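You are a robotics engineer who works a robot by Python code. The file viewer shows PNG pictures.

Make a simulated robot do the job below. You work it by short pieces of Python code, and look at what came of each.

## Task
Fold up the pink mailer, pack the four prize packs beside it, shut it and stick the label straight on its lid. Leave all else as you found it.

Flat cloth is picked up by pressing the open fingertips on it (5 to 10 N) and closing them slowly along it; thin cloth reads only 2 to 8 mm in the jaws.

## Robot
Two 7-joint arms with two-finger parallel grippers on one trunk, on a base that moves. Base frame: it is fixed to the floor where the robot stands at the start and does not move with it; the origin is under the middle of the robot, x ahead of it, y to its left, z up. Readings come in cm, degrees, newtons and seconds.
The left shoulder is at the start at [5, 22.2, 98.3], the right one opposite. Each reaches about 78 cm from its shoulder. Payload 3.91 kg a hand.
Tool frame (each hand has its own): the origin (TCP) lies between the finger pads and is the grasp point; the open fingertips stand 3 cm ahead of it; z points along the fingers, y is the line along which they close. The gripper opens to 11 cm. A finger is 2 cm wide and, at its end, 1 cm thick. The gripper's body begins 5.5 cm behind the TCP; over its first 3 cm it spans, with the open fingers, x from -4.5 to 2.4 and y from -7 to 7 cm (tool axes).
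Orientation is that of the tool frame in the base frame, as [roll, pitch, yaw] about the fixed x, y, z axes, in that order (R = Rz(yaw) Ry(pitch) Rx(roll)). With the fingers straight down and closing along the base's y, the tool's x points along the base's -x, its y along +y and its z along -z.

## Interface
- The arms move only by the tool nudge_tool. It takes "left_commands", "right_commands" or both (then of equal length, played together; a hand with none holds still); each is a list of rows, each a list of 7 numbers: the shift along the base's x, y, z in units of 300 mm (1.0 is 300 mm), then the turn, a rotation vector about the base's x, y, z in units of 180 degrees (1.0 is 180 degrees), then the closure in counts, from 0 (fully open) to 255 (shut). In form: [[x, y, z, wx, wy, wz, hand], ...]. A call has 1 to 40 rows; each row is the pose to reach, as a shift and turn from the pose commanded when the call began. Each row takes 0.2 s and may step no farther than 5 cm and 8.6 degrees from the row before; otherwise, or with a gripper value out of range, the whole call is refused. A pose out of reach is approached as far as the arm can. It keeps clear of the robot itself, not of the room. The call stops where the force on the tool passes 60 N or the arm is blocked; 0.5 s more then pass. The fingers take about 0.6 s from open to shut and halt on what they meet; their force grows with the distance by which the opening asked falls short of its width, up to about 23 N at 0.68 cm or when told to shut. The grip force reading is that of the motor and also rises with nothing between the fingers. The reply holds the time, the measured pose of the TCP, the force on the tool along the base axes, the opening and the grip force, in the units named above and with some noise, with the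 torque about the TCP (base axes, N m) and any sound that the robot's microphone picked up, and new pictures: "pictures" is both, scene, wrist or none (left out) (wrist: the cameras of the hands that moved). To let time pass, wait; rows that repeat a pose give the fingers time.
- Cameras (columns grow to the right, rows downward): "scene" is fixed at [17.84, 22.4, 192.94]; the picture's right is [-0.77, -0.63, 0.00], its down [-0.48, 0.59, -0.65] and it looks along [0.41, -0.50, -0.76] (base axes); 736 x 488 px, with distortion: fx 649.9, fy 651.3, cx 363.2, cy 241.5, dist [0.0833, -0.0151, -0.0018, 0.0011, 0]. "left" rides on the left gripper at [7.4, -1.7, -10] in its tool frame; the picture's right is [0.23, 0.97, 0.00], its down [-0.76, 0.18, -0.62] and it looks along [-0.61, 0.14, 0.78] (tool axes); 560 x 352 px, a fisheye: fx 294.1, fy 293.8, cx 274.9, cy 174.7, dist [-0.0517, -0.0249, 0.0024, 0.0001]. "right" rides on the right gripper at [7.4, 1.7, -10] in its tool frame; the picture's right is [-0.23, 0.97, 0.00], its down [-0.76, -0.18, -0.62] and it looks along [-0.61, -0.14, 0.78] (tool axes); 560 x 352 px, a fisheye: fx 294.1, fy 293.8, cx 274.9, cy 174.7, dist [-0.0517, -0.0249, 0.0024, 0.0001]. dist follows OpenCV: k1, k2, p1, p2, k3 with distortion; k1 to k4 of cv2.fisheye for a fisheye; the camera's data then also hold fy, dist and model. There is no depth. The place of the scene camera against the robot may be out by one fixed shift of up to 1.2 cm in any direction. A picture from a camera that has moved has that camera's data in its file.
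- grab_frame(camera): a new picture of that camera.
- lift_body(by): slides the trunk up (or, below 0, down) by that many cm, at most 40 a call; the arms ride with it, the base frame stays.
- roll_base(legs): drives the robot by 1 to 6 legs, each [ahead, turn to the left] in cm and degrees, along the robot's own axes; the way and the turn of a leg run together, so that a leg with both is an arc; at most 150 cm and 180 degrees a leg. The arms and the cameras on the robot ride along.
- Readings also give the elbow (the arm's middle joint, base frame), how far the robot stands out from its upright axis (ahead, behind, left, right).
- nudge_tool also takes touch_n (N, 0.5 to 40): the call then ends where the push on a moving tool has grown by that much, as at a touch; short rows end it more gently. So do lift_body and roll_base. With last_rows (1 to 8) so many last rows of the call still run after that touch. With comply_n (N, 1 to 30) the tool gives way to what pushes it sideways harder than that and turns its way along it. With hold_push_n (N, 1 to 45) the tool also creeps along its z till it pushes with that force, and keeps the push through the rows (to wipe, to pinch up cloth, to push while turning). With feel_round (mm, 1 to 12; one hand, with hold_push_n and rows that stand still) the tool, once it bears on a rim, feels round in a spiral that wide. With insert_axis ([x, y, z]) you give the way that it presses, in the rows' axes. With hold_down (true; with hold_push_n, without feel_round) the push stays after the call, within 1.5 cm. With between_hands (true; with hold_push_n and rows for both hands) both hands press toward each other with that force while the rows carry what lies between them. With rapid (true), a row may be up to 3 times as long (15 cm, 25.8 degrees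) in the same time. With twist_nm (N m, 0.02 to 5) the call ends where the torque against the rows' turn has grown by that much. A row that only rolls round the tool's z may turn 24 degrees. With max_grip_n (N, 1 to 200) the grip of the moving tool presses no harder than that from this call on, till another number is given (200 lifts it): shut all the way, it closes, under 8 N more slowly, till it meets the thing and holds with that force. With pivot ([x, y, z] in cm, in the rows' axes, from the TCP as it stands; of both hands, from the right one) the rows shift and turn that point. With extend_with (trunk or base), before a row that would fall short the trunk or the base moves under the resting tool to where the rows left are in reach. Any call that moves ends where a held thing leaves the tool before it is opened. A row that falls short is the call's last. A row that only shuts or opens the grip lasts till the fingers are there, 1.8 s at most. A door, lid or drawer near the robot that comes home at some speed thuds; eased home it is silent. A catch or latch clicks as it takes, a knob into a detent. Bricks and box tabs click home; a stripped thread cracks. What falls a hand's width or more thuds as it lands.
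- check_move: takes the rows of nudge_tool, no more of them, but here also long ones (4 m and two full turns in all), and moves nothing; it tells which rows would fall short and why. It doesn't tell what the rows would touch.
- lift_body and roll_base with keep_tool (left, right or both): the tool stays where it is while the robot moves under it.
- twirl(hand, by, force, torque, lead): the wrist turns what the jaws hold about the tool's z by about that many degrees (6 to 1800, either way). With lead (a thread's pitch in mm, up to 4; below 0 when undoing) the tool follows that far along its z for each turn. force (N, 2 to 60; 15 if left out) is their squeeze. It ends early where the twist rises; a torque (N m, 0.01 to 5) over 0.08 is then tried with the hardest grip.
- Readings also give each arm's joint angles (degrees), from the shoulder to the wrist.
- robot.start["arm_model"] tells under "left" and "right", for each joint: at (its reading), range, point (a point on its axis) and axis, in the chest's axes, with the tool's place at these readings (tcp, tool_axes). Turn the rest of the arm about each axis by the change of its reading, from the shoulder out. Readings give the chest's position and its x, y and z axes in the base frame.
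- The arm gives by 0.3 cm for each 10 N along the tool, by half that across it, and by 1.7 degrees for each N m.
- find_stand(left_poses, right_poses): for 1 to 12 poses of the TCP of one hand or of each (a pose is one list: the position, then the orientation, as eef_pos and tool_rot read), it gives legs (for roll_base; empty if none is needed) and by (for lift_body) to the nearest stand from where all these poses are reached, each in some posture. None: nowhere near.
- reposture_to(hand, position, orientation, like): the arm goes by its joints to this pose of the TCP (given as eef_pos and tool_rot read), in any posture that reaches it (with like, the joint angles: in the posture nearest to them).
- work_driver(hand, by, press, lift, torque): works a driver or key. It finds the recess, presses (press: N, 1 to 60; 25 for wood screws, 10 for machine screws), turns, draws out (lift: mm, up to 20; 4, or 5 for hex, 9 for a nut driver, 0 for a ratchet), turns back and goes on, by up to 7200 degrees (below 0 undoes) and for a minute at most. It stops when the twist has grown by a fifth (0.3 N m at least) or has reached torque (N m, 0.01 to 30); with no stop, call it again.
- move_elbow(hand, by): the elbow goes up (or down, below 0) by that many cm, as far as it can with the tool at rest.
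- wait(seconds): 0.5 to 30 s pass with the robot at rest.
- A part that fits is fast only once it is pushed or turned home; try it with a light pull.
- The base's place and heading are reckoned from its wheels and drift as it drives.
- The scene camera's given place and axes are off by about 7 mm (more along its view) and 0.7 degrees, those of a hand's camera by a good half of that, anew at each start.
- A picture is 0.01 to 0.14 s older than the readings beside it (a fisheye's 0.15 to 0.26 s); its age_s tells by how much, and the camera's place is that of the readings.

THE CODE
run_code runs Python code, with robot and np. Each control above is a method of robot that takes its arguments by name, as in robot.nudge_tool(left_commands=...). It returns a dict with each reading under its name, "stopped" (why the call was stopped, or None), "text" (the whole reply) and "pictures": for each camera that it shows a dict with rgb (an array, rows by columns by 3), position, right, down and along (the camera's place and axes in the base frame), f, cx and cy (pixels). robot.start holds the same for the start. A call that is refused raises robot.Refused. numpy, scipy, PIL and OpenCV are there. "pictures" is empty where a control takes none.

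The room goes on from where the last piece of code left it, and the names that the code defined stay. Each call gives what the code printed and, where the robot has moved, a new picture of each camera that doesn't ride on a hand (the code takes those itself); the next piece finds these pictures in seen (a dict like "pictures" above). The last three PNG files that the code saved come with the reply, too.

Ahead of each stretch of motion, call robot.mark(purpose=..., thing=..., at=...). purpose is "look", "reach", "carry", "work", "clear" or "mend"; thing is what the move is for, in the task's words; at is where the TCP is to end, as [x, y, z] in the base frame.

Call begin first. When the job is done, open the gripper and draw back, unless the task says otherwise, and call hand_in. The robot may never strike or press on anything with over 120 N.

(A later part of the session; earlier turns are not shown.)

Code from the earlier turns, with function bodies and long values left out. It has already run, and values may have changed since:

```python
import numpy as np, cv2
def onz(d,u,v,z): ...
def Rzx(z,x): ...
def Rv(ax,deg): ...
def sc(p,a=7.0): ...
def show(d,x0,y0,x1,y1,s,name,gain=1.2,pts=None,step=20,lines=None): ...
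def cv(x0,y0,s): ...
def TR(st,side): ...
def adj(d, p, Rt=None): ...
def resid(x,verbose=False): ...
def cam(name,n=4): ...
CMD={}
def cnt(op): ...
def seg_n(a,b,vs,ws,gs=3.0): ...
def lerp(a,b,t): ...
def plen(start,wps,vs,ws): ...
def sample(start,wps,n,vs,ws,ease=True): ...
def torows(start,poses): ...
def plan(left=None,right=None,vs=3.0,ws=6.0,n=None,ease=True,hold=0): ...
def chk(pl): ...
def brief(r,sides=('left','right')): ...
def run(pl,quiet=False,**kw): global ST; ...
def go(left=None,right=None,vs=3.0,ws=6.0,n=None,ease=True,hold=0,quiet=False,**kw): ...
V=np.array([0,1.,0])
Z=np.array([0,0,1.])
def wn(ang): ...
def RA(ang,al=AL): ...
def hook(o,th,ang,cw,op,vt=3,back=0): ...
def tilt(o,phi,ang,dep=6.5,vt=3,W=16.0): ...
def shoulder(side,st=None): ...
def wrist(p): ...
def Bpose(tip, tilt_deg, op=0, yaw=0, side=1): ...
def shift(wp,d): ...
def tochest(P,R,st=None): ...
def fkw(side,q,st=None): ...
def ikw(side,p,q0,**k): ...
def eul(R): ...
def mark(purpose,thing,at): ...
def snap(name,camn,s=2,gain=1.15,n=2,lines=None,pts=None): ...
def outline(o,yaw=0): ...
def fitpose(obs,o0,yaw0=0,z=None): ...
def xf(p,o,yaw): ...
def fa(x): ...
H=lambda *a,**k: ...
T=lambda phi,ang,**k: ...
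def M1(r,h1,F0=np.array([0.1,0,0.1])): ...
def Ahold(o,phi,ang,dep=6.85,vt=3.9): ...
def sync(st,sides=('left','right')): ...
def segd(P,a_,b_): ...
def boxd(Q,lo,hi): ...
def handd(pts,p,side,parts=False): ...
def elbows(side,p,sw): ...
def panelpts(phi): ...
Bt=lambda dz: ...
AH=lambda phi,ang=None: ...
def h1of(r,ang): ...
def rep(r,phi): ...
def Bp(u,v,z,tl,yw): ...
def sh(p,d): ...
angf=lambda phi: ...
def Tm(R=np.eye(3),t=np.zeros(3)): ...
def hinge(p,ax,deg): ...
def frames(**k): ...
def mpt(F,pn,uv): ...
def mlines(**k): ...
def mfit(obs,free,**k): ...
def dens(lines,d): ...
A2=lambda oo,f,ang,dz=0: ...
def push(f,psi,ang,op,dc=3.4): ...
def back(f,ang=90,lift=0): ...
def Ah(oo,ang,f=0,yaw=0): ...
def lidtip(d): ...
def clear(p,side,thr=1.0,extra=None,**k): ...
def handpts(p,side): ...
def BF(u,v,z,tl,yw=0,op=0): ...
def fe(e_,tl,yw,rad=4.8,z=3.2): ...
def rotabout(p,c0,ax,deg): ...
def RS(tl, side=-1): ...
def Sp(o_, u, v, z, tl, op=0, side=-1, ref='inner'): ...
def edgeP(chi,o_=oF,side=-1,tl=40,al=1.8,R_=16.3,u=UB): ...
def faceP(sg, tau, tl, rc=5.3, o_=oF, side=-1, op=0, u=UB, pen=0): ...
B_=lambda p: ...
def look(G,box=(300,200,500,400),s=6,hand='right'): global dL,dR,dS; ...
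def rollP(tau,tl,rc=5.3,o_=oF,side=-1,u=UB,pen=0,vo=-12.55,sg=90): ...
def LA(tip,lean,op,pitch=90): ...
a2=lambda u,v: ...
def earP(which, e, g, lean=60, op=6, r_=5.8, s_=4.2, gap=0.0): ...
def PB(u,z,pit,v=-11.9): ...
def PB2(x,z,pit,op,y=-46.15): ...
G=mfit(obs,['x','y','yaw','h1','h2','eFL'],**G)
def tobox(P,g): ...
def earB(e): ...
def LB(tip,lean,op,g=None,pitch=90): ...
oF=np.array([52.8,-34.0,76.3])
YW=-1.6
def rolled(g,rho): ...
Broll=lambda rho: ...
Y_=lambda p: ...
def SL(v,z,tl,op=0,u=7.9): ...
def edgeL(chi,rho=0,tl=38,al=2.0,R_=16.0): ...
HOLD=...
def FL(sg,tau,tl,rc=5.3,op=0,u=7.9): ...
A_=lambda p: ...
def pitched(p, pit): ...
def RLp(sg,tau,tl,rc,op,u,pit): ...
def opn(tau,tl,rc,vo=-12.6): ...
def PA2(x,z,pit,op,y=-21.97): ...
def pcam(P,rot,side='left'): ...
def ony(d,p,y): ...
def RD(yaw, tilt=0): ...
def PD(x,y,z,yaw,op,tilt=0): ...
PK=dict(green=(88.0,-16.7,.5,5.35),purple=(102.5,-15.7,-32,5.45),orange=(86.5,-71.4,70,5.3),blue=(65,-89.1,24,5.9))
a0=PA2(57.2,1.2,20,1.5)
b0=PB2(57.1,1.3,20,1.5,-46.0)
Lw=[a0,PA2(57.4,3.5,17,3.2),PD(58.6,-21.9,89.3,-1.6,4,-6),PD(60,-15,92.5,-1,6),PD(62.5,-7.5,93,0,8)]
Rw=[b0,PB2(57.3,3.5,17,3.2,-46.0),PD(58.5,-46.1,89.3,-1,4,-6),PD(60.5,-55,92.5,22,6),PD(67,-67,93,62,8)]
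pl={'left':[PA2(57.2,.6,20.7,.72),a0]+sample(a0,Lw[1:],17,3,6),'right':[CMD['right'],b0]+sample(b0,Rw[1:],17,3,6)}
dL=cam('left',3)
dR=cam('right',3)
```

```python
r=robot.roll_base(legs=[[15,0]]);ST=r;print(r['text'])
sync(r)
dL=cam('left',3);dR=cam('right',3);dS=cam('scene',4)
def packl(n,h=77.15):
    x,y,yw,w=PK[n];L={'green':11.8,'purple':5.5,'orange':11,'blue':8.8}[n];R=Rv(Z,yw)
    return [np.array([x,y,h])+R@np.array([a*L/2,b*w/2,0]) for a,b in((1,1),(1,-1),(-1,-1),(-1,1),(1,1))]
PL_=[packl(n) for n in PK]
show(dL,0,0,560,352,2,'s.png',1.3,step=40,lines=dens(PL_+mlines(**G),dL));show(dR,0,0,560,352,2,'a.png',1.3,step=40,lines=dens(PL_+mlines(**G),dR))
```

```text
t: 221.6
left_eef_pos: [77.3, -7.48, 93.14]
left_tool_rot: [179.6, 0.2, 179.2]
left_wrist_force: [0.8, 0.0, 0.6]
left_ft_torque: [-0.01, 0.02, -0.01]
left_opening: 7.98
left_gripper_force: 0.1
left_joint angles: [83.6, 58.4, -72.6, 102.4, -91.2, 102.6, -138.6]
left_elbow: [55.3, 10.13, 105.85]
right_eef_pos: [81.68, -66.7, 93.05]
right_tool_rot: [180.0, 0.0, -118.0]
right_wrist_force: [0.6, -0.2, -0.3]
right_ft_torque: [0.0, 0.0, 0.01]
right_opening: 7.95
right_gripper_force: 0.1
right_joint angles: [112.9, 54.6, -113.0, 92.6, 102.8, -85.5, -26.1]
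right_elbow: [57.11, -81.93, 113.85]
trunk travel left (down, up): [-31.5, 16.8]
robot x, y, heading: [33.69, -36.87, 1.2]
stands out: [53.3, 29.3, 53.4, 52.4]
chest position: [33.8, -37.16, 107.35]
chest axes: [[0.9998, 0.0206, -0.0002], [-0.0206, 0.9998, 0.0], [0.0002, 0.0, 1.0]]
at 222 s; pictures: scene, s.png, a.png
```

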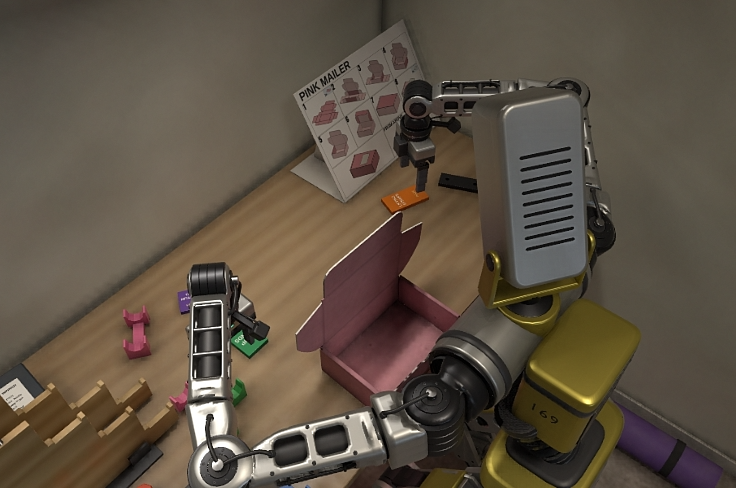

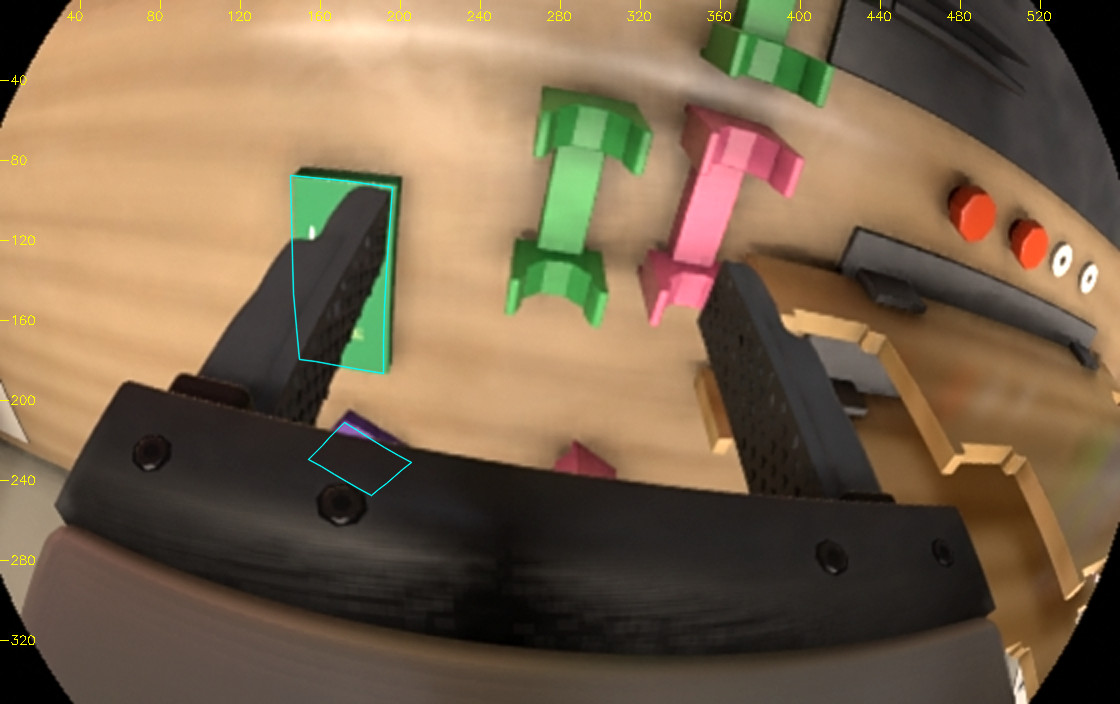

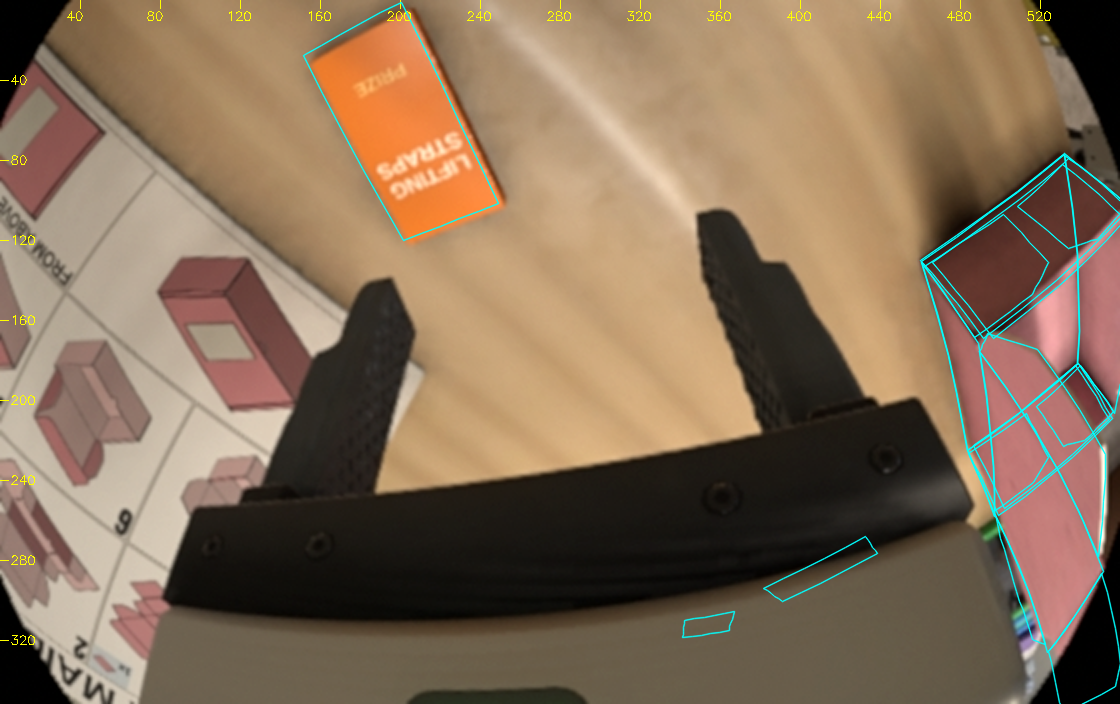

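```python
PK['orange']=(86.25,-71.15,70,5.3)
gL=PD(88.0,-16.6,79.2,.5,8);gR=PD(86.25,-71.25,79.35,70,8)
Lw=[PD(85,-14.5,88,0,8),PD(87.9,-16.5,83.5,.5,8),gL];Rw=[PD(85.3,-70.2,87.5,68,8),PD(86.25,-71.25,83.5,70,8),gR]
pl=plan(left=Lw,right=Rw,vs=2.0);chk(pl)
k=len(pl['left'])-3
r=run({s:p[:k] for s,p in pl.items()},quiet=True)
dL=cam('left',3);dR=cam('right',6);R_card=dR
PL_=[packl(n) for n in PK]
show(dL,0,0,560,352,2,'s.png',1.3,step=40,lines=dens(PL_,dL));show(dR,0,0,560,352,2,'a.png',1.3,step=40,lines=dens(PL_,dR));brief(r)
```

```text
every row is in reach
t 224.2 stopped: None
  left pos [87.63, -16.31, 83.8] rot [179.8, 0.0, -179.8] F [-1.3, -0.6, 0.0] T [0.03, -0.02, 0.03] open 7.98 grip 0.0 
     q [78.2, 32.2, -78.7, 73.0, -101.2, 91.9, -141.3] elbow [63.54, -0.09, 102.19]
  right pos [86.2, -71.06, 82.84] rot [-180.0, 0.2, -109.9] F [0.3, -0.5, 0.3] T [-0.01, 0.01, 0.01] open 7.95 grip 0.1 
     q [98.8, 50.3, -115.2, 75.5, 100.5, -73.6, -46.4] elbow [59.85, -80.78, 109.39]
  >> left joints allow a turn about the tool's z of: [30.0, -320.0]
  >> right joints allow a turn about the tool's z of: [220.0, -120.0]
at 224 s; pictures: scene, s.png, a.png
```

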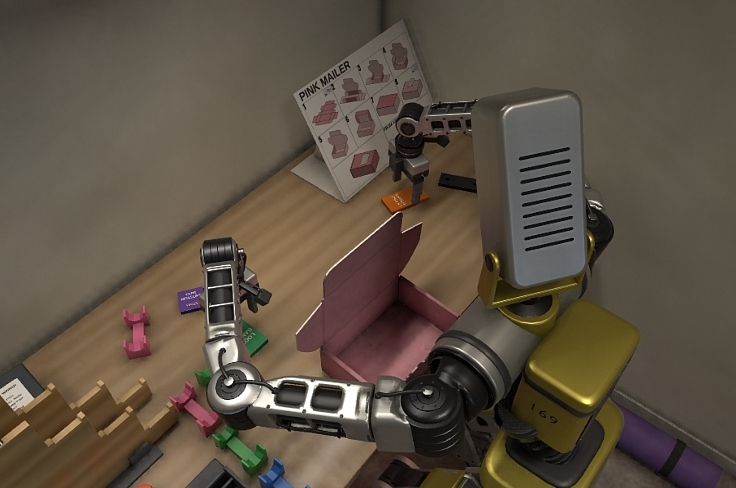

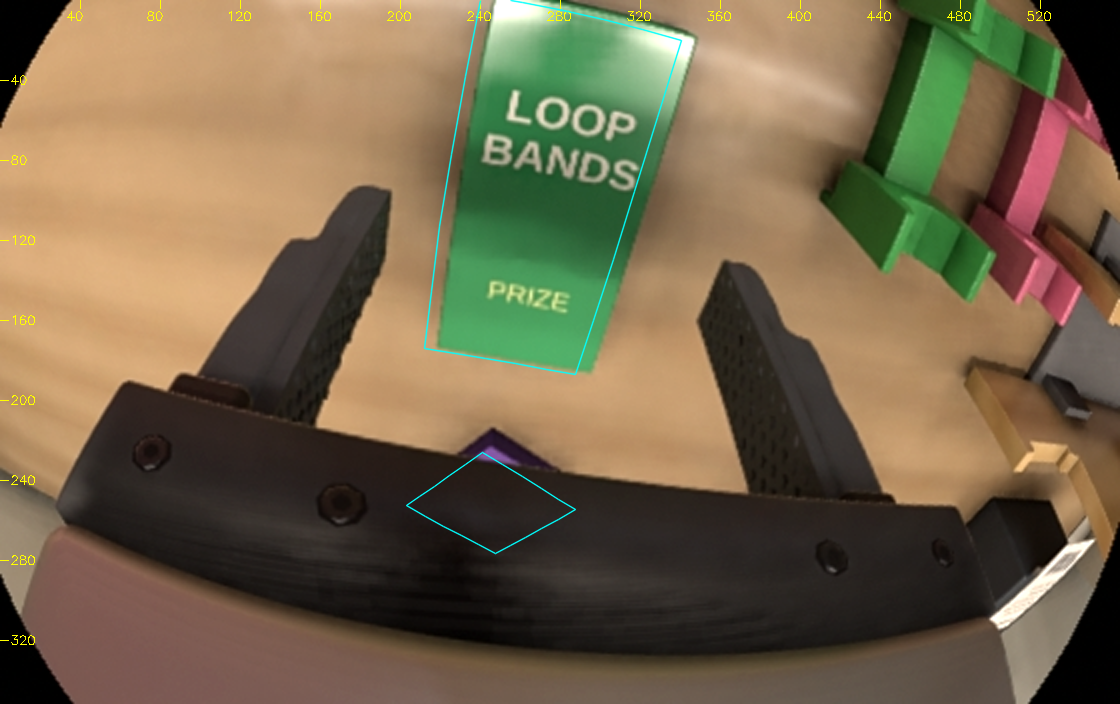

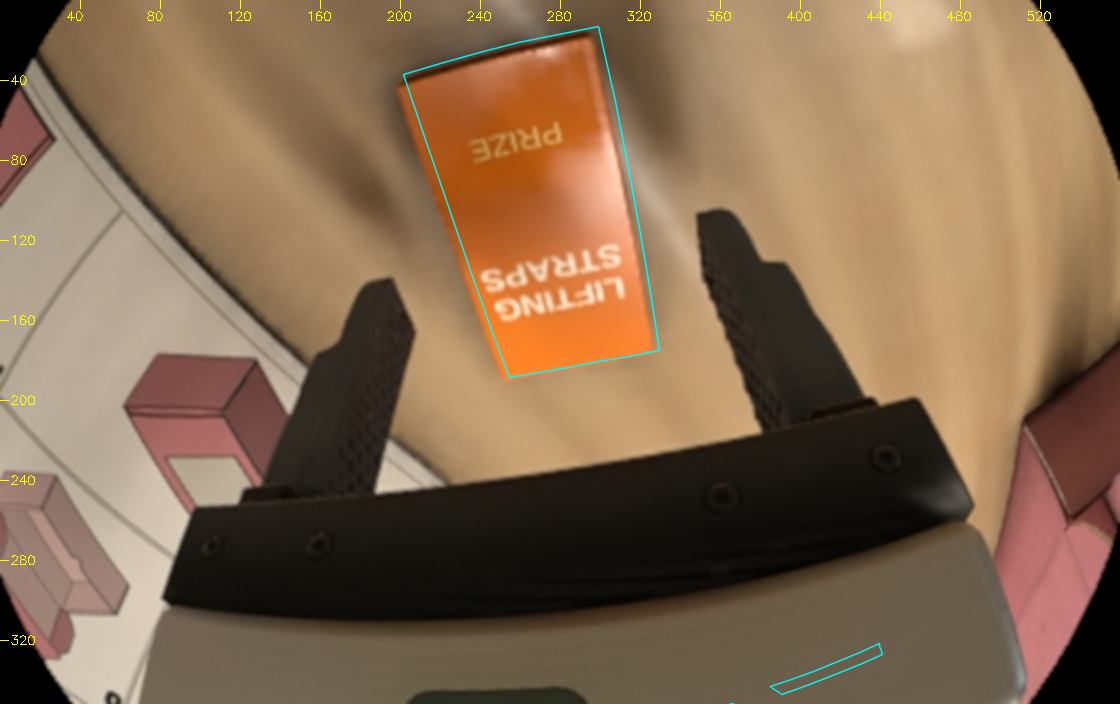

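```python
L_a=cam('left',8)
gL=PD(88.0,-16.25,79.2,.5,7.5);gR=PD(86.42,-71.2,79.35,70,7.5)
pl=plan(left=[gL],right=[gR],n=3,ease=False)
for s,g_ in(('left',gL),('right',gR)): pl[s]+=[(g_[0],g_[1],6.2),(g_[0],g_[1],0),(g_[0],g_[1],0)]
r=run(pl)
L_b=cam('left',8)
show(L_a,470,220,560,330,9,'s.png',1.2);show(L_b,440,200,560,352,6,'a.png',1.2)
```

```text
t 226.3 stopped: None
  left pos [87.72, -16.04, 79.1] rot [179.9, 0.0, -179.4] F [-0.3, -0.2, -1.3] T [-0.03, 0.02, 0.03] open 5.43 grip 23.2 
     q [74.2, 31.1, -80.2, 69.8, -103.2, 86.7, -142.6] elbow [63.69, -0.48, 100.37]
  right pos [86.51, -71.19, 79.45] rot [-180.0, 0.1, -109.9] F [-0.3, 0.1, -0.1] T [-0.02, -0.02, 0.0] open 5.42 grip 23.3 
     q [94.4, 49.0, -114.9, 73.0, 99.6, -70.2, -47.2] elbow [60.62, -80.1, 107.8]
  >> left joints allow a turn about the tool's z of: [30.0, -320.0]
  >> right joints allow a turn about the tool's z of: [220.0, -120.0]
  err left [-0.28  0.21 -0.1 ] [0.1 0.  0.1]
  err right [0.09 0.01 0.1 ] [ 0.1 -0.   0.1]
at 226 s; pictures: scene, s.png, a.png
```

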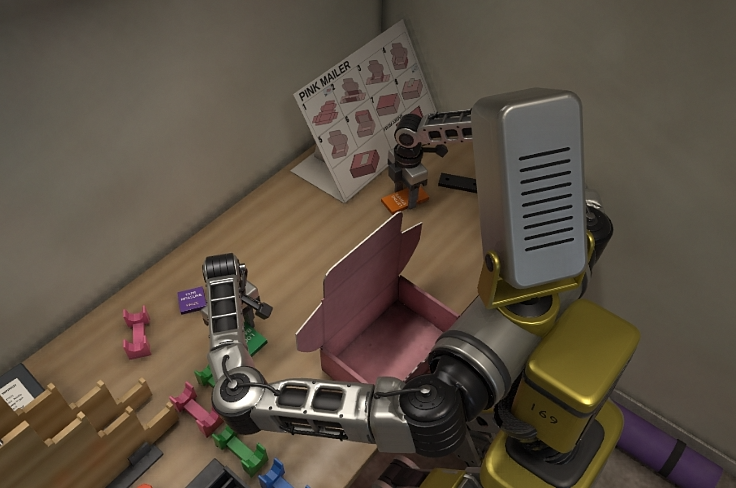

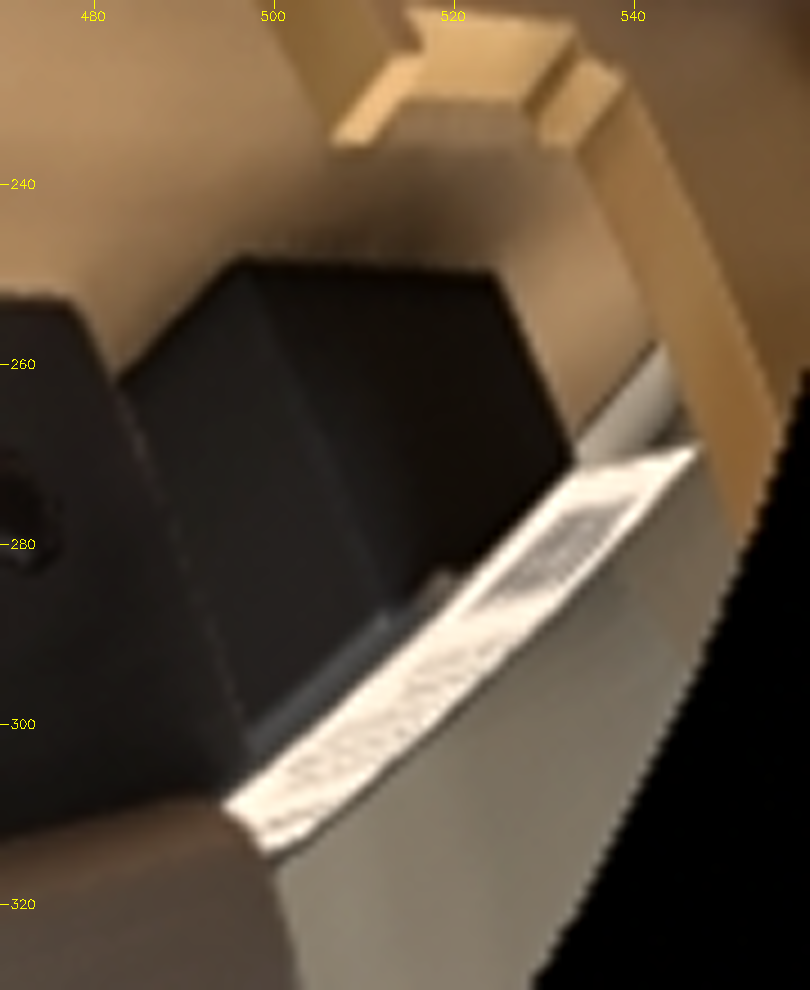

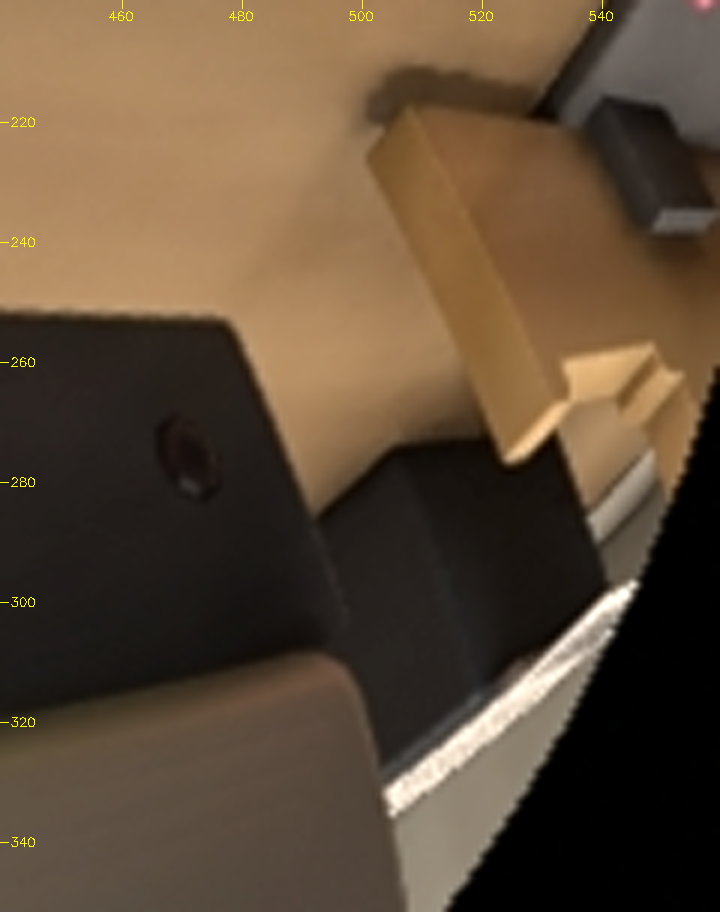

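```python
def BW(u,v): return (oF+Rv(Z,YW)@np.array([u,v,0]))[:2]
xl,yl=BW(8.4,5.0);xr,yr=BW(8.4,-5.0)
Lw=[PD(87.7,-15.5,84,.5,0),PD(83,-10.5,87.5,0,0),PD(75,-7.8,88,0,0),PD(65,-8.2,88.3,0,0),PD(61.2,-13,88.6,-1,0),PD(60.8,-21,88.6,-1.6,0),PD(xl-.2,yl+.5,88.2,-1.6,0),PD(xl,yl,84.5,-1.6,0),PD(xl,yl,79.55,-1.6,0)]
Rw=[PD(86,-71,84.5,68,0),PD(78,-68,88.5,50,0),PD(66,-64,89,15,0),PD(61,-58,89,-1.6,0)]
pl=plan(left=Lw,right=Rw,vs=3.0);print(len(pl['left']))
for s in pl:
    for p in pl[s]:
        cc=clear(p,s,1.2,**G)
        if cc: print(s,tobox(p[0],G).round(1),cc)
chk(pl);
```

```text
21
left [10.4 24.7 12.1] ['body-dL:1.1']
left [8.4 5.  3.2] ['f1-base:0.2', 'f-1-base:0.2', 'body-inL:1.0']
every row is in reach
at 226 s; pictures: scene
```

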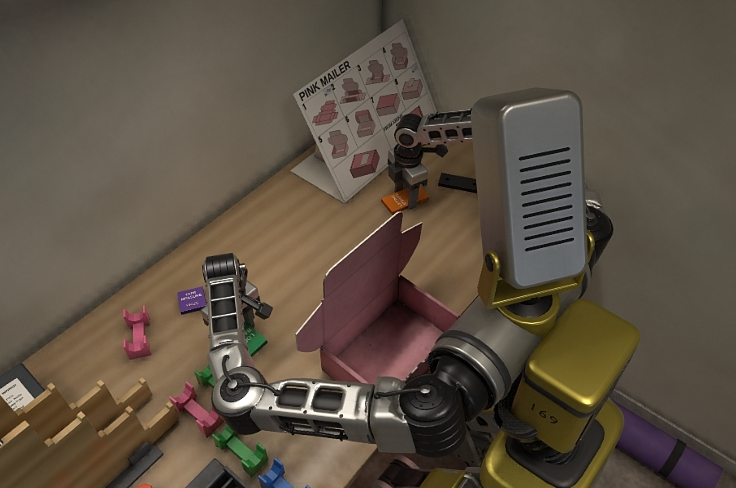

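```python
Lw=[PD(87.7,-15.5,84,.5,0),PD(83,-10,87.5,0,0),PD(75,-7.2,88,0,0),PD(64,-7.4,88.3,0,0),PD(60.6,-12.5,88.6,-1,0),PD(60.7,-21,88.7,-1.6,0),PD(xl-.2,yl+.5,88.3,-1.6,0),PD(xl,yl,84.5,-1.6,0),PD(xl,yl,80.6,-1.6,0)]
mark('carry','green prize pack',[xl,yl,79.5])
r=go(left=Lw,right=Rw,vs=2.8)
dL=cam('left',3);dS=cam('scene',2)
show(dL,0,0,560,352,2,'s.png',1.4,step=40,lines=dens(mlines(**G),dL))
```

```text
t 231.5 stopped: None
  left pos [61.04, -29.13, 80.53] rot [179.8, 0.0, 178.4] F [-0.6, -0.4, -0.1] T [0.01, 0.01, 0.02] open 5.43 grip 23.0 
     q [70.3, 31.6, -89.4, 130.7, -109.0, 93.6, -84.3] elbow [62.96, -0.5, 98.43]
  right pos [61.16, -58.14, 88.87] rot [-180.0, -0.1, 178.8] F [0.0, 0.8, 0.0] T [0.0, -0.02, -0.01] open 5.42 grip 22.6 
     q [115.6, 65.5, -116.4, 144.0, 93.9, -80.0, 78.2] elbow [52.69, -85.25, 112.62]
  >> left joints allow a turn about the tool's z of: [90.0, -260.0]
  >> right joints allow a turn about the tool's z of: [90.0, -250.0]
  err left [-0.3   0.11 -0.07] [ 0.2 -0.  -0. ]
  err right [ 0.16 -0.14 -0.13] [0.  0.1 0.4]
at 232 s; pictures: scene, s.png
```

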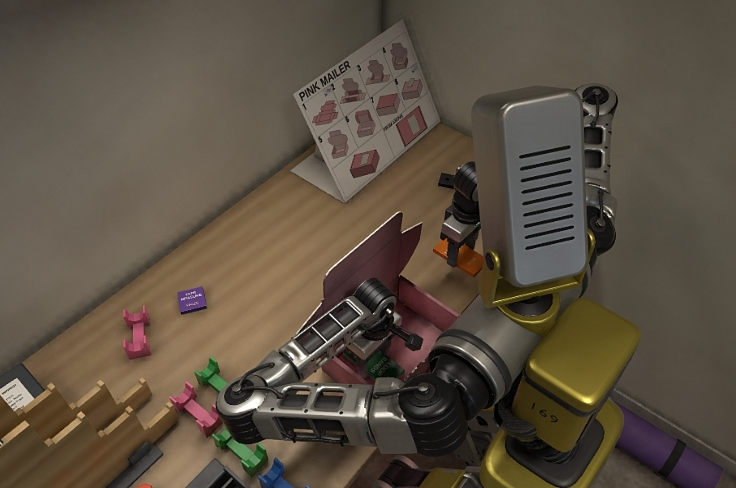

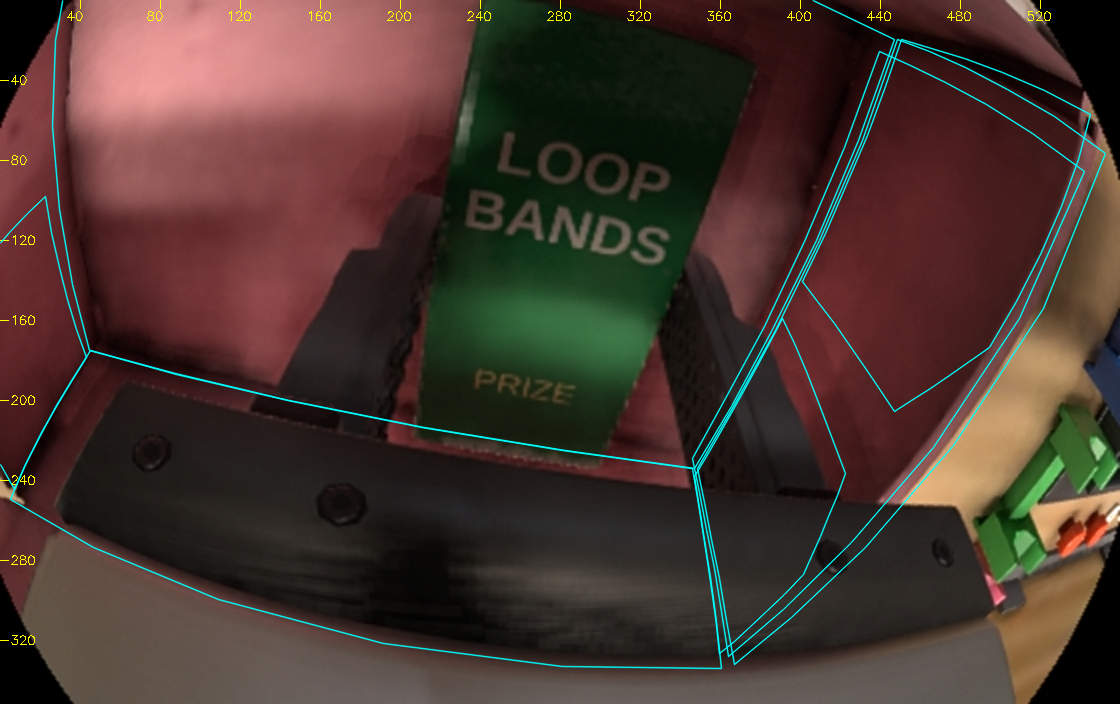

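```python
r=go(left=[PD(xl+.2,yl,79.35,-1.6,0)],n=3,ease=False,touch_n=4)
p=CMD['left']
def tipP(x,y,z,yaw,op,tilt): R=RD(yaw,tilt);return (np.array([x,y,z])-3*R[:,2],R,op)
pp=tipP(102.7,-15.5,76.75,-32,8,27)
Lw=[(p[0]+[0,0,3],p[1],7),PD(xl-.3,yl+.5,88,-1.6,7),PD(60.7,-21,88.7,-1.6,7),PD(61,-12,88.8,-1,7.5),PD(65,-7.2,88.8,0,8),PD(77,-7,88.5,-8,8,8),PD(90,-9.5,87,-24,8,21),sh(pp,-5*pp[1][:,2]+[0,0,.5])]
chk({'left':Lw+[pp]});
```

```text
t 232.6 stopped: None
  left pos [61.43, -29.12, 79.51] rot [179.8, 0.0, 178.4] F [-0.3, 0.2, -0.9] T [0.01, 0.03, 0.02] open 5.43 grip 22.7 
     q [69.2, 31.7, -90.5, 129.4, -110.8, 92.5, -85.4] elbow [62.92, -0.25, 98.25]
  right pos [61.17, -58.15, 88.89] rot [-180.0, 0.0, 178.8] F [0.8, 0.2, -1.2] T [0.0, 0.0, 0.04] open 5.42 grip 23.2 
     q [115.6, 65.5, -116.3, 144.0, 93.9, -80.0, 78.2] elbow [52.69, -85.25, 112.62]
  >> left joints allow a turn about the tool's z of: [90.0, -270.0]
  err left [-0.11  0.12  0.16] [ 0.2 -0.  -0. ]
left hand would fall short: row 8, 9 (row 8: joint 7 at its end (1 is at the shoulder); short by 9.3 cm and 9.0 degrees; another posture of the arm reaches the last pose; with extend_with the robot looks for a place from which the rows are in reach)
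at 233 s; pictures: scene
```

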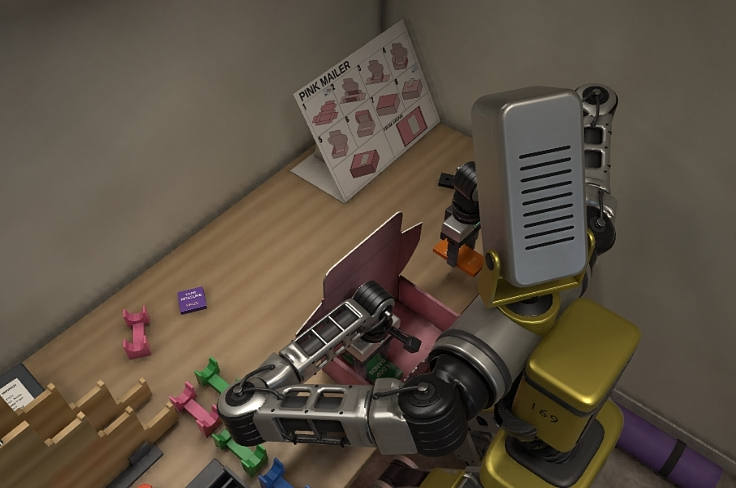

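```python
pp=tipP(102.7,-15.5,76.75,148,8,-26)
p=CMD['left']
Lw=[(p[0]+[0,0,3],p[1],7),PD(xl-.3,yl+.5,88,-1.6,7),PD(60.7,-21,88.9,-1.6,7),PD(60.8,-12,89,0,7.5),PD(64,-6.5,89.3,15,8),PD(74,-5.5,89.5,50,8,-3),PD(84,-7.5,89,95,8,-12),PD(93,-10.5,87,135,8,-22),sh(pp,-5*pp[1][:,2]+[0,0,.5])]
pl=plan(left=Lw,vs=3.0,ws=7.5);n=len(pl['left'])
pl['left']=[(p[0],p[1],6.3),(p[0],p[1],7)]+pl['left']
Rw=[PD(60.8,-47,89,-1.6,0),PD(xr-.1,yr-.5,88.6,-1.6,0),PD(xr,yr,84.5,-1.6,0),PD(xr,yr,80.9,-1.6,0)]
pl['right']=[CMD['right']]*9+sample(CMD['right'],Rw,16,3,6);pl['right']+=[pl['right'][-1]]*(n+2-len(pl['right']))
print(n)
for i,(a,b) in enumerate(zip(pl['left'],pl['right'])):
    ca=clear(a,'left',1.3,extra={'hold':HOLD},**G);cb=clear(b,'right',1.2,**G);dd=handd(handpts(a,'left'),b,'right')
    if ca or cb or dd<8: print(i,a[0].round(1),ca,cb,round(dd,1))
chk(pl);chk({'left':Lw+[pp]});
```

```text
31
0 [ 61.5 -29.2  79.4] ['f1-base:0.0', 'f-1-base:0.0', 'body-outL:1.2', 'body-inL:0.8'] [] 16.8
1 [ 61.5 -29.2  79.4] ['f1-base:0.0', 'f-1-base:0.0', 'body-outL:1.2', 'body-inL:0.8'] [] 16.8
2 [ 61.5 -29.2  80.2] ['f1-base:0.9', 'f-1-base:0.9'] [] 16.6
8 [ 60.9 -25.6  88.4] ['f1-outL:1.2'] [] 19.7
every row is in reach
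every row is in reach
at 233 s; pictures: scene
```

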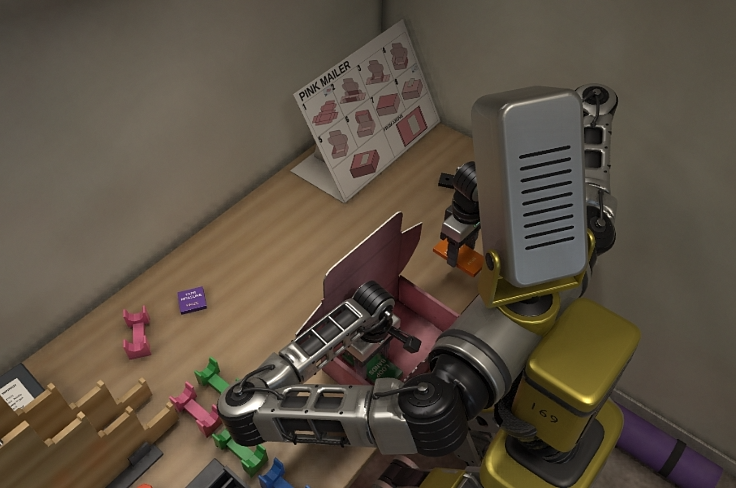

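```python
mark('carry','orange prize pack',[xr,yr,79.8])
r=run(pl)
dL=cam('left',4);dR=cam('right',3);L_c=dL
show(dL,0,0,560,352,2,'s.png',1.3,step=40,lines=dens([packl('purple')],dL));show(dR,0,0,560,352,2,'a.png',1.4,step=40)
```

```text
Traceback (most recent call last):
  File "code126", line 2, in <module>
    r=run(pl)
  File "code12", line 46, in run
    r=robot.nudge_tool(**{s+'_commands':[[float(x) for x in r_] for r_ in torows(CMD[s],p)] for s,p in sub.items()},**kw)
Refused: row 15 steps farther than a row can; nothing moved
at 233 s; pictures: scene
```

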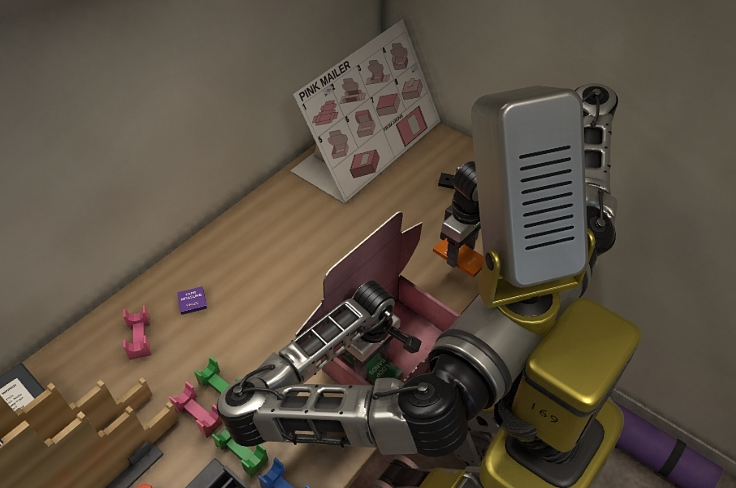

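```python
pl=plan(left=Lw,vs=3.0,ws=6.2);n=len(pl['left'])
pl['left']=[(p[0],p[1],6.3),(p[0],p[1],7)]+pl['left']
pl['right']=[CMD['right']]*10+sample(CMD['right'],Rw,16,3,6);pl['right']+=[pl['right'][-1]]*(n+2-len(pl['right']))
print(n,min(handd(handpts(a,'left'),b,'right') for a,b in zip(pl['left'],pl['right'])))
r=run(pl)
dL=cam('left',4);dR=cam('right',3);L_c=dL
show(dL,0,0,560,352,2,'s.png',1.3,step=40,lines=dens([packl('purple')],dL));show(dR,0,0,560,352,2,'a.png',1.4,step=40)
```

```text
35 16.26829608979263
t 240.9 stopped: None
  left pos [99.59, -13.57, 84.76] rot [-179.8, -26.0, -32.4] F [-0.4, 0.4, -0.2] T [-0.03, -0.02, -0.01] open 8.02 grip 0.2 
     q [76.1, 28.3, -70.2, 50.2, -101.4, 66.7, -15.1] elbow [64.37, -1.91, 101.58]
  right pos [60.96, -39.46, 80.95] rot [179.9, 0.0, 178.8] F [0.0, 0.2, -0.7] T [-0.02, -0.03, 0.0] open 5.42 grip 23.3 
     q [100.1, 15.4, -114.9, 125.8, 84.9, -66.3, 111.7] elbow [68.44, -64.82, 111.45]
  >> left joints allow a turn about the tool's z of: [150.0, -190.0]
  >> right joints allow a turn about the tool's z of: [60.0, -280.0]
  err left [-0.14  0.07  0.32] [ 0.2 -0.1 -0.3]
  err right [-0.1  -0.23  0.05] [ 0.1 -0.   0.4]
at 241 s; pictures: scene, s.png, a.png
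```

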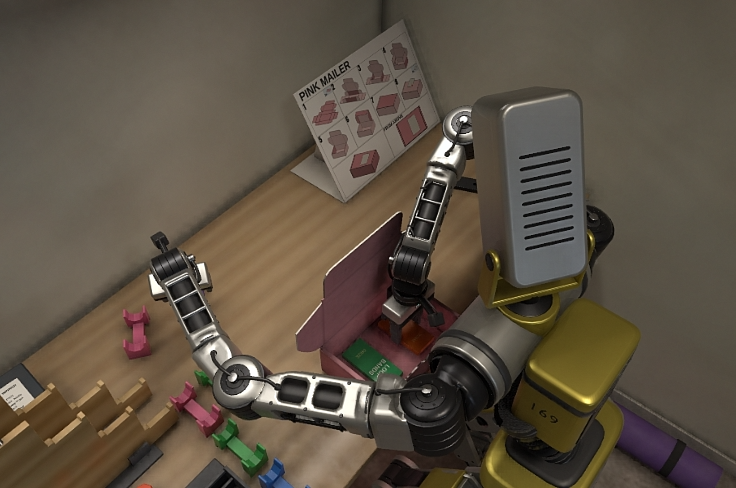

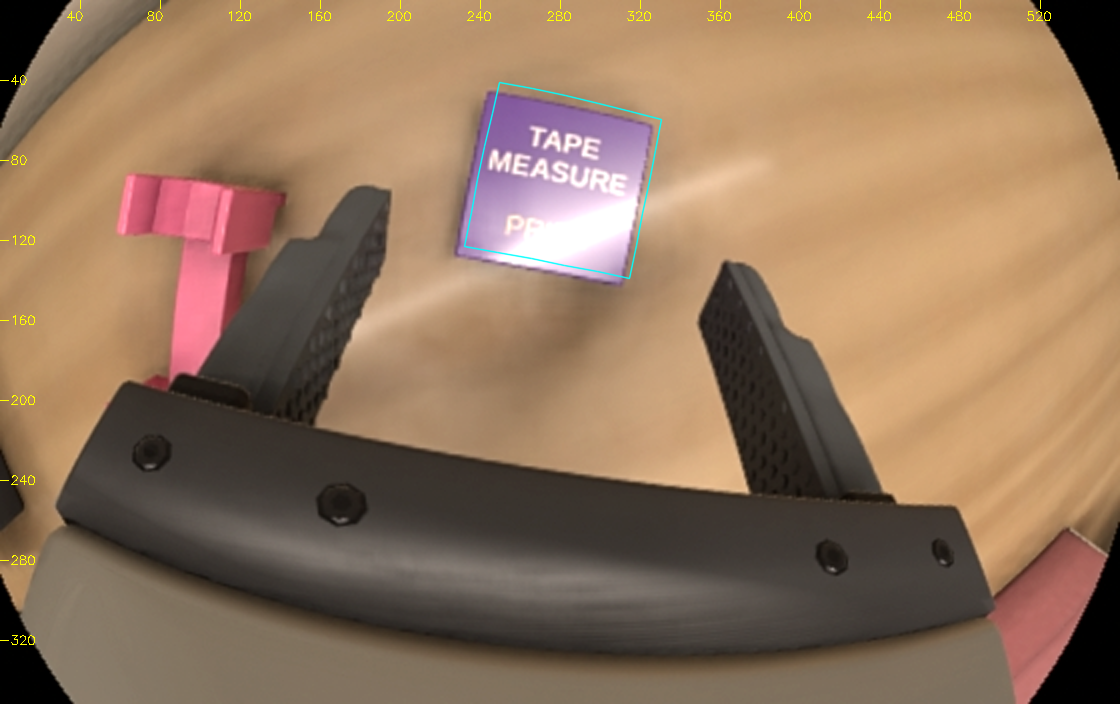

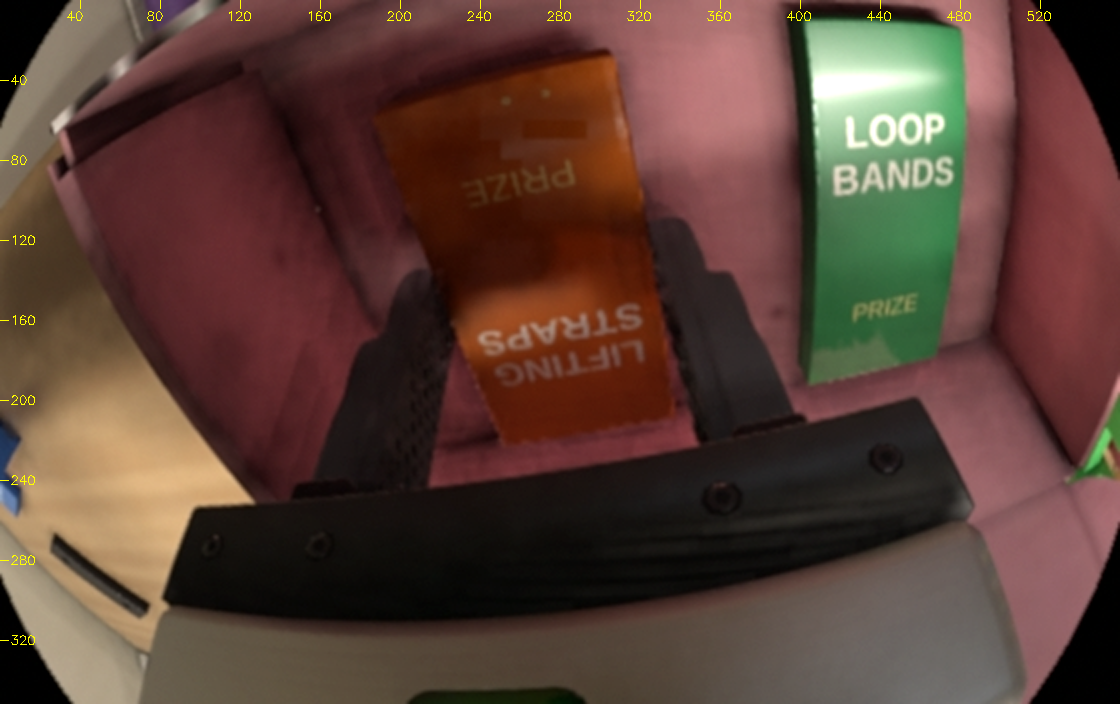

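```python
cs=np.array([onz(dL,*a2(*q),77.15) for q in[(488,91),(652,126),(621,284),(455,255)]]);pc=cs.mean(0);e=(cs[0]-cs[3]+cs[1]-cs[2])
print(pc,np.degrees(np.arctan2(e[1],e[0])),np.linalg.norm(cs[0]-cs[1]))
pp=tipP(pc[0]+.4+.1,pc[1]-.25-.05,76.75-.15,148,7.5,-26)
Lr=sample(CMD['left'],[pp],4,3,6)+[(pp[0],pp[1],6.2),(pp[0],pp[1],0),(pp[0],pp[1],0)]
q=PD(xr+.1,yr+.1,79.7,-1.6,0)
Rr=sample(CMD['right'],[q],3,3,6,False)+[q,(q[0],q[1],6.3),(q[0],q[1],7),(q[0]+[0,0,1.5],q[1],7)]
mark('reach','purple prize pack',pp[0])
r=run({'left':Lr,'right':Rr})
snap('s.png','left');
```

```text
[102.35573535 -15.32369251  77.15      ] -31.469765441497206 5.463718750539194
t 243.6 stopped: None
  left pos [101.48, -14.92, 79.07] rot [-180.0, -25.9, -32.3] F [0.6, -0.1, -0.5] T [-0.02, -0.01, -0.02] open 5.51 grip 22.4 
     q [73.4, 17.6, -69.9, 31.2, -100.2, 60.1, -24.8] elbow [66.27, -6.96, 99.94]
  right pos [61.2, -39.14, 81.23] rot [179.8, -0.1, 178.8] F [-0.3, 0.1, 0.6] T [0.04, -0.04, 0.02] open 7.0 grip 0.1 
     q [100.6, 14.8, -114.9, 125.0, 85.8, -66.0, 111.2] elbow [68.35, -64.47, 112.21]
  >> left joints allow a turn about the tool's z of: [140.0, -190.0]
  >> right joints allow a turn about the tool's z of: [60.0, -280.0]
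  err left [-0.26  0.01 -0.23] [ 0.1  0.1 -0.3]
  err right [ 0.04 -0.01  0.03] [0.2 0.1 0.4]
at 244 s; pictures: scene, s.png
```

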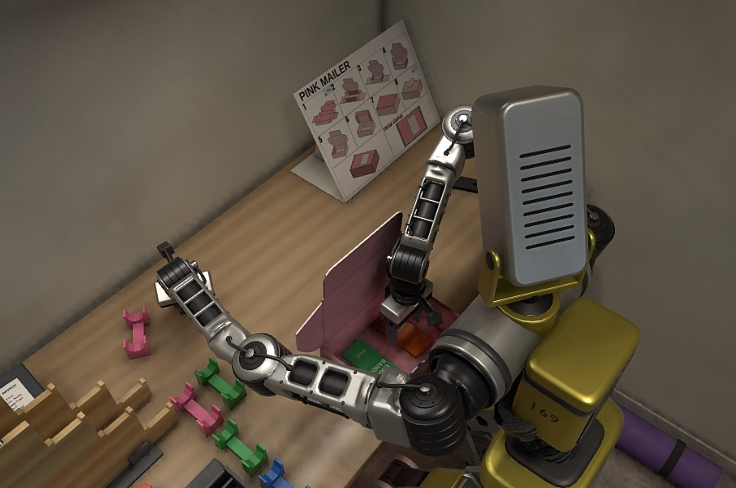

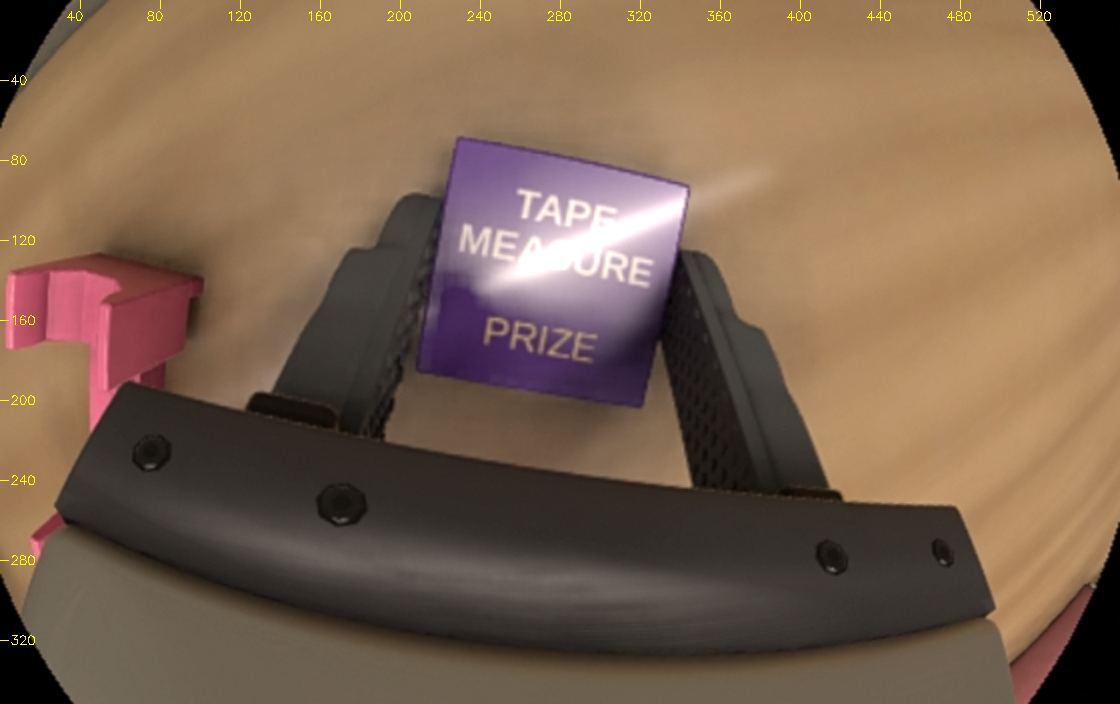

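```python
def LP(x,y,z,yaw=178.4,op=0): return (np.array([x,y,z],float),RD(yaw,-26),op)
Lw=[LP(99.5,-14,83.5,148),LP(91,-9.5,88,165),LP(82,-6.5,89.3)]
Rw=[PD(xr,yr-.5,88,-1.6,7),PD(61.5,-48,89,0,7.5),PD(63,-66,89,8,8),PD(64.6,-84,87.5,21,8.5),PD(65,-89,84,24,8.5)]
pl=plan(left=Lw,right=Rw,vs=3.0);print(len(pl['left']))
q=np.array(ST['right_joint angles'])
for p in pl['right']:
    q,e,a_,pts=ikw('right',p,q)
    cc=clear(p,'right',1.2,**G)
    if cc or pts[3][1]<-88: print(p[0].round(1),cc,'elbow',pts[3].round(0))
chk(pl)
mark('reach','blue prize pack',[65,-89.1,79.3])
r=run(pl)
dR=cam('right',4);show(dR,0,0,560,352,2,'a.png',1.4,step=40,lines=dens([packl('blue')],dR))
```

```text
20
[ 61.1 -41.3  88.2] ['f-1-inR:1.0'] elbow [ 67. -68. 116.]
[ 62.9 -65.4  89. ] [] elbow [ 46. -88. 109.]
[ 63.3 -69.1  88.7] [] elbow [ 42. -89. 108.]
[ 63.6 -72.7  88.4] [] elbow [ 40. -89. 106.]
[ 63.9 -76.   88.2] [] elbow [ 38. -89. 106.]
[ 64.2 -79.   87.9] [] elbow [ 37. -89. 105.]
[ 64.4 -81.7  87.7] [] elbow [ 36. -89. 105.]
[ 64.6 -84.1  87.5] [] elbow [ 36. -89. 105.]
[ 64.7 -85.8  86.2] [] elbow [ 36. -89. 105.]
[ 64.9 -87.5  85.1] [] elbow [ 36. -89. 105.]
[ 65. -89.  84.] [] elbow [ 36. -89. 105.]
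every row is in reach
t 248.1 stopped: None
  left pos [81.81, -6.6, 89.44] rot [-179.6, -26.0, -1.9] F [0.2, -0.1, -0.1] T [0.01, -0.02, -0.04] open 5.51 grip 23.0 
     q [72.9, 65.9, -70.9, 111.7, -112.7, 76.5, 42.6] elbow [51.54, 12.21, 103.84]
  right pos [64.84, -89.02, 83.98] rot [179.9, -0.1, -155.7] F [0.3, -0.6, 0.1] T [0.02, 0.0, 0.0] open 8.53 grip 0.0 
     q [114.7, 102.1, -118.1, 103.2, 84.2, -87.6, -20.7] elbow [36.13, -88.83, 104.46]
  >> left joints allow a turn about the tool's z of: [210.0, -130.0]
  >> right joints allow a turn about the tool's z of: [190.0, -150.0]
  err left [-0.19 -0.1   0.14] [ 0.4 -0.  -0.1]
  err right [-0.16 -0.02 -0.02] [0.1 0.1 0.3]
at 248 s; pictures: scene, a.png
```

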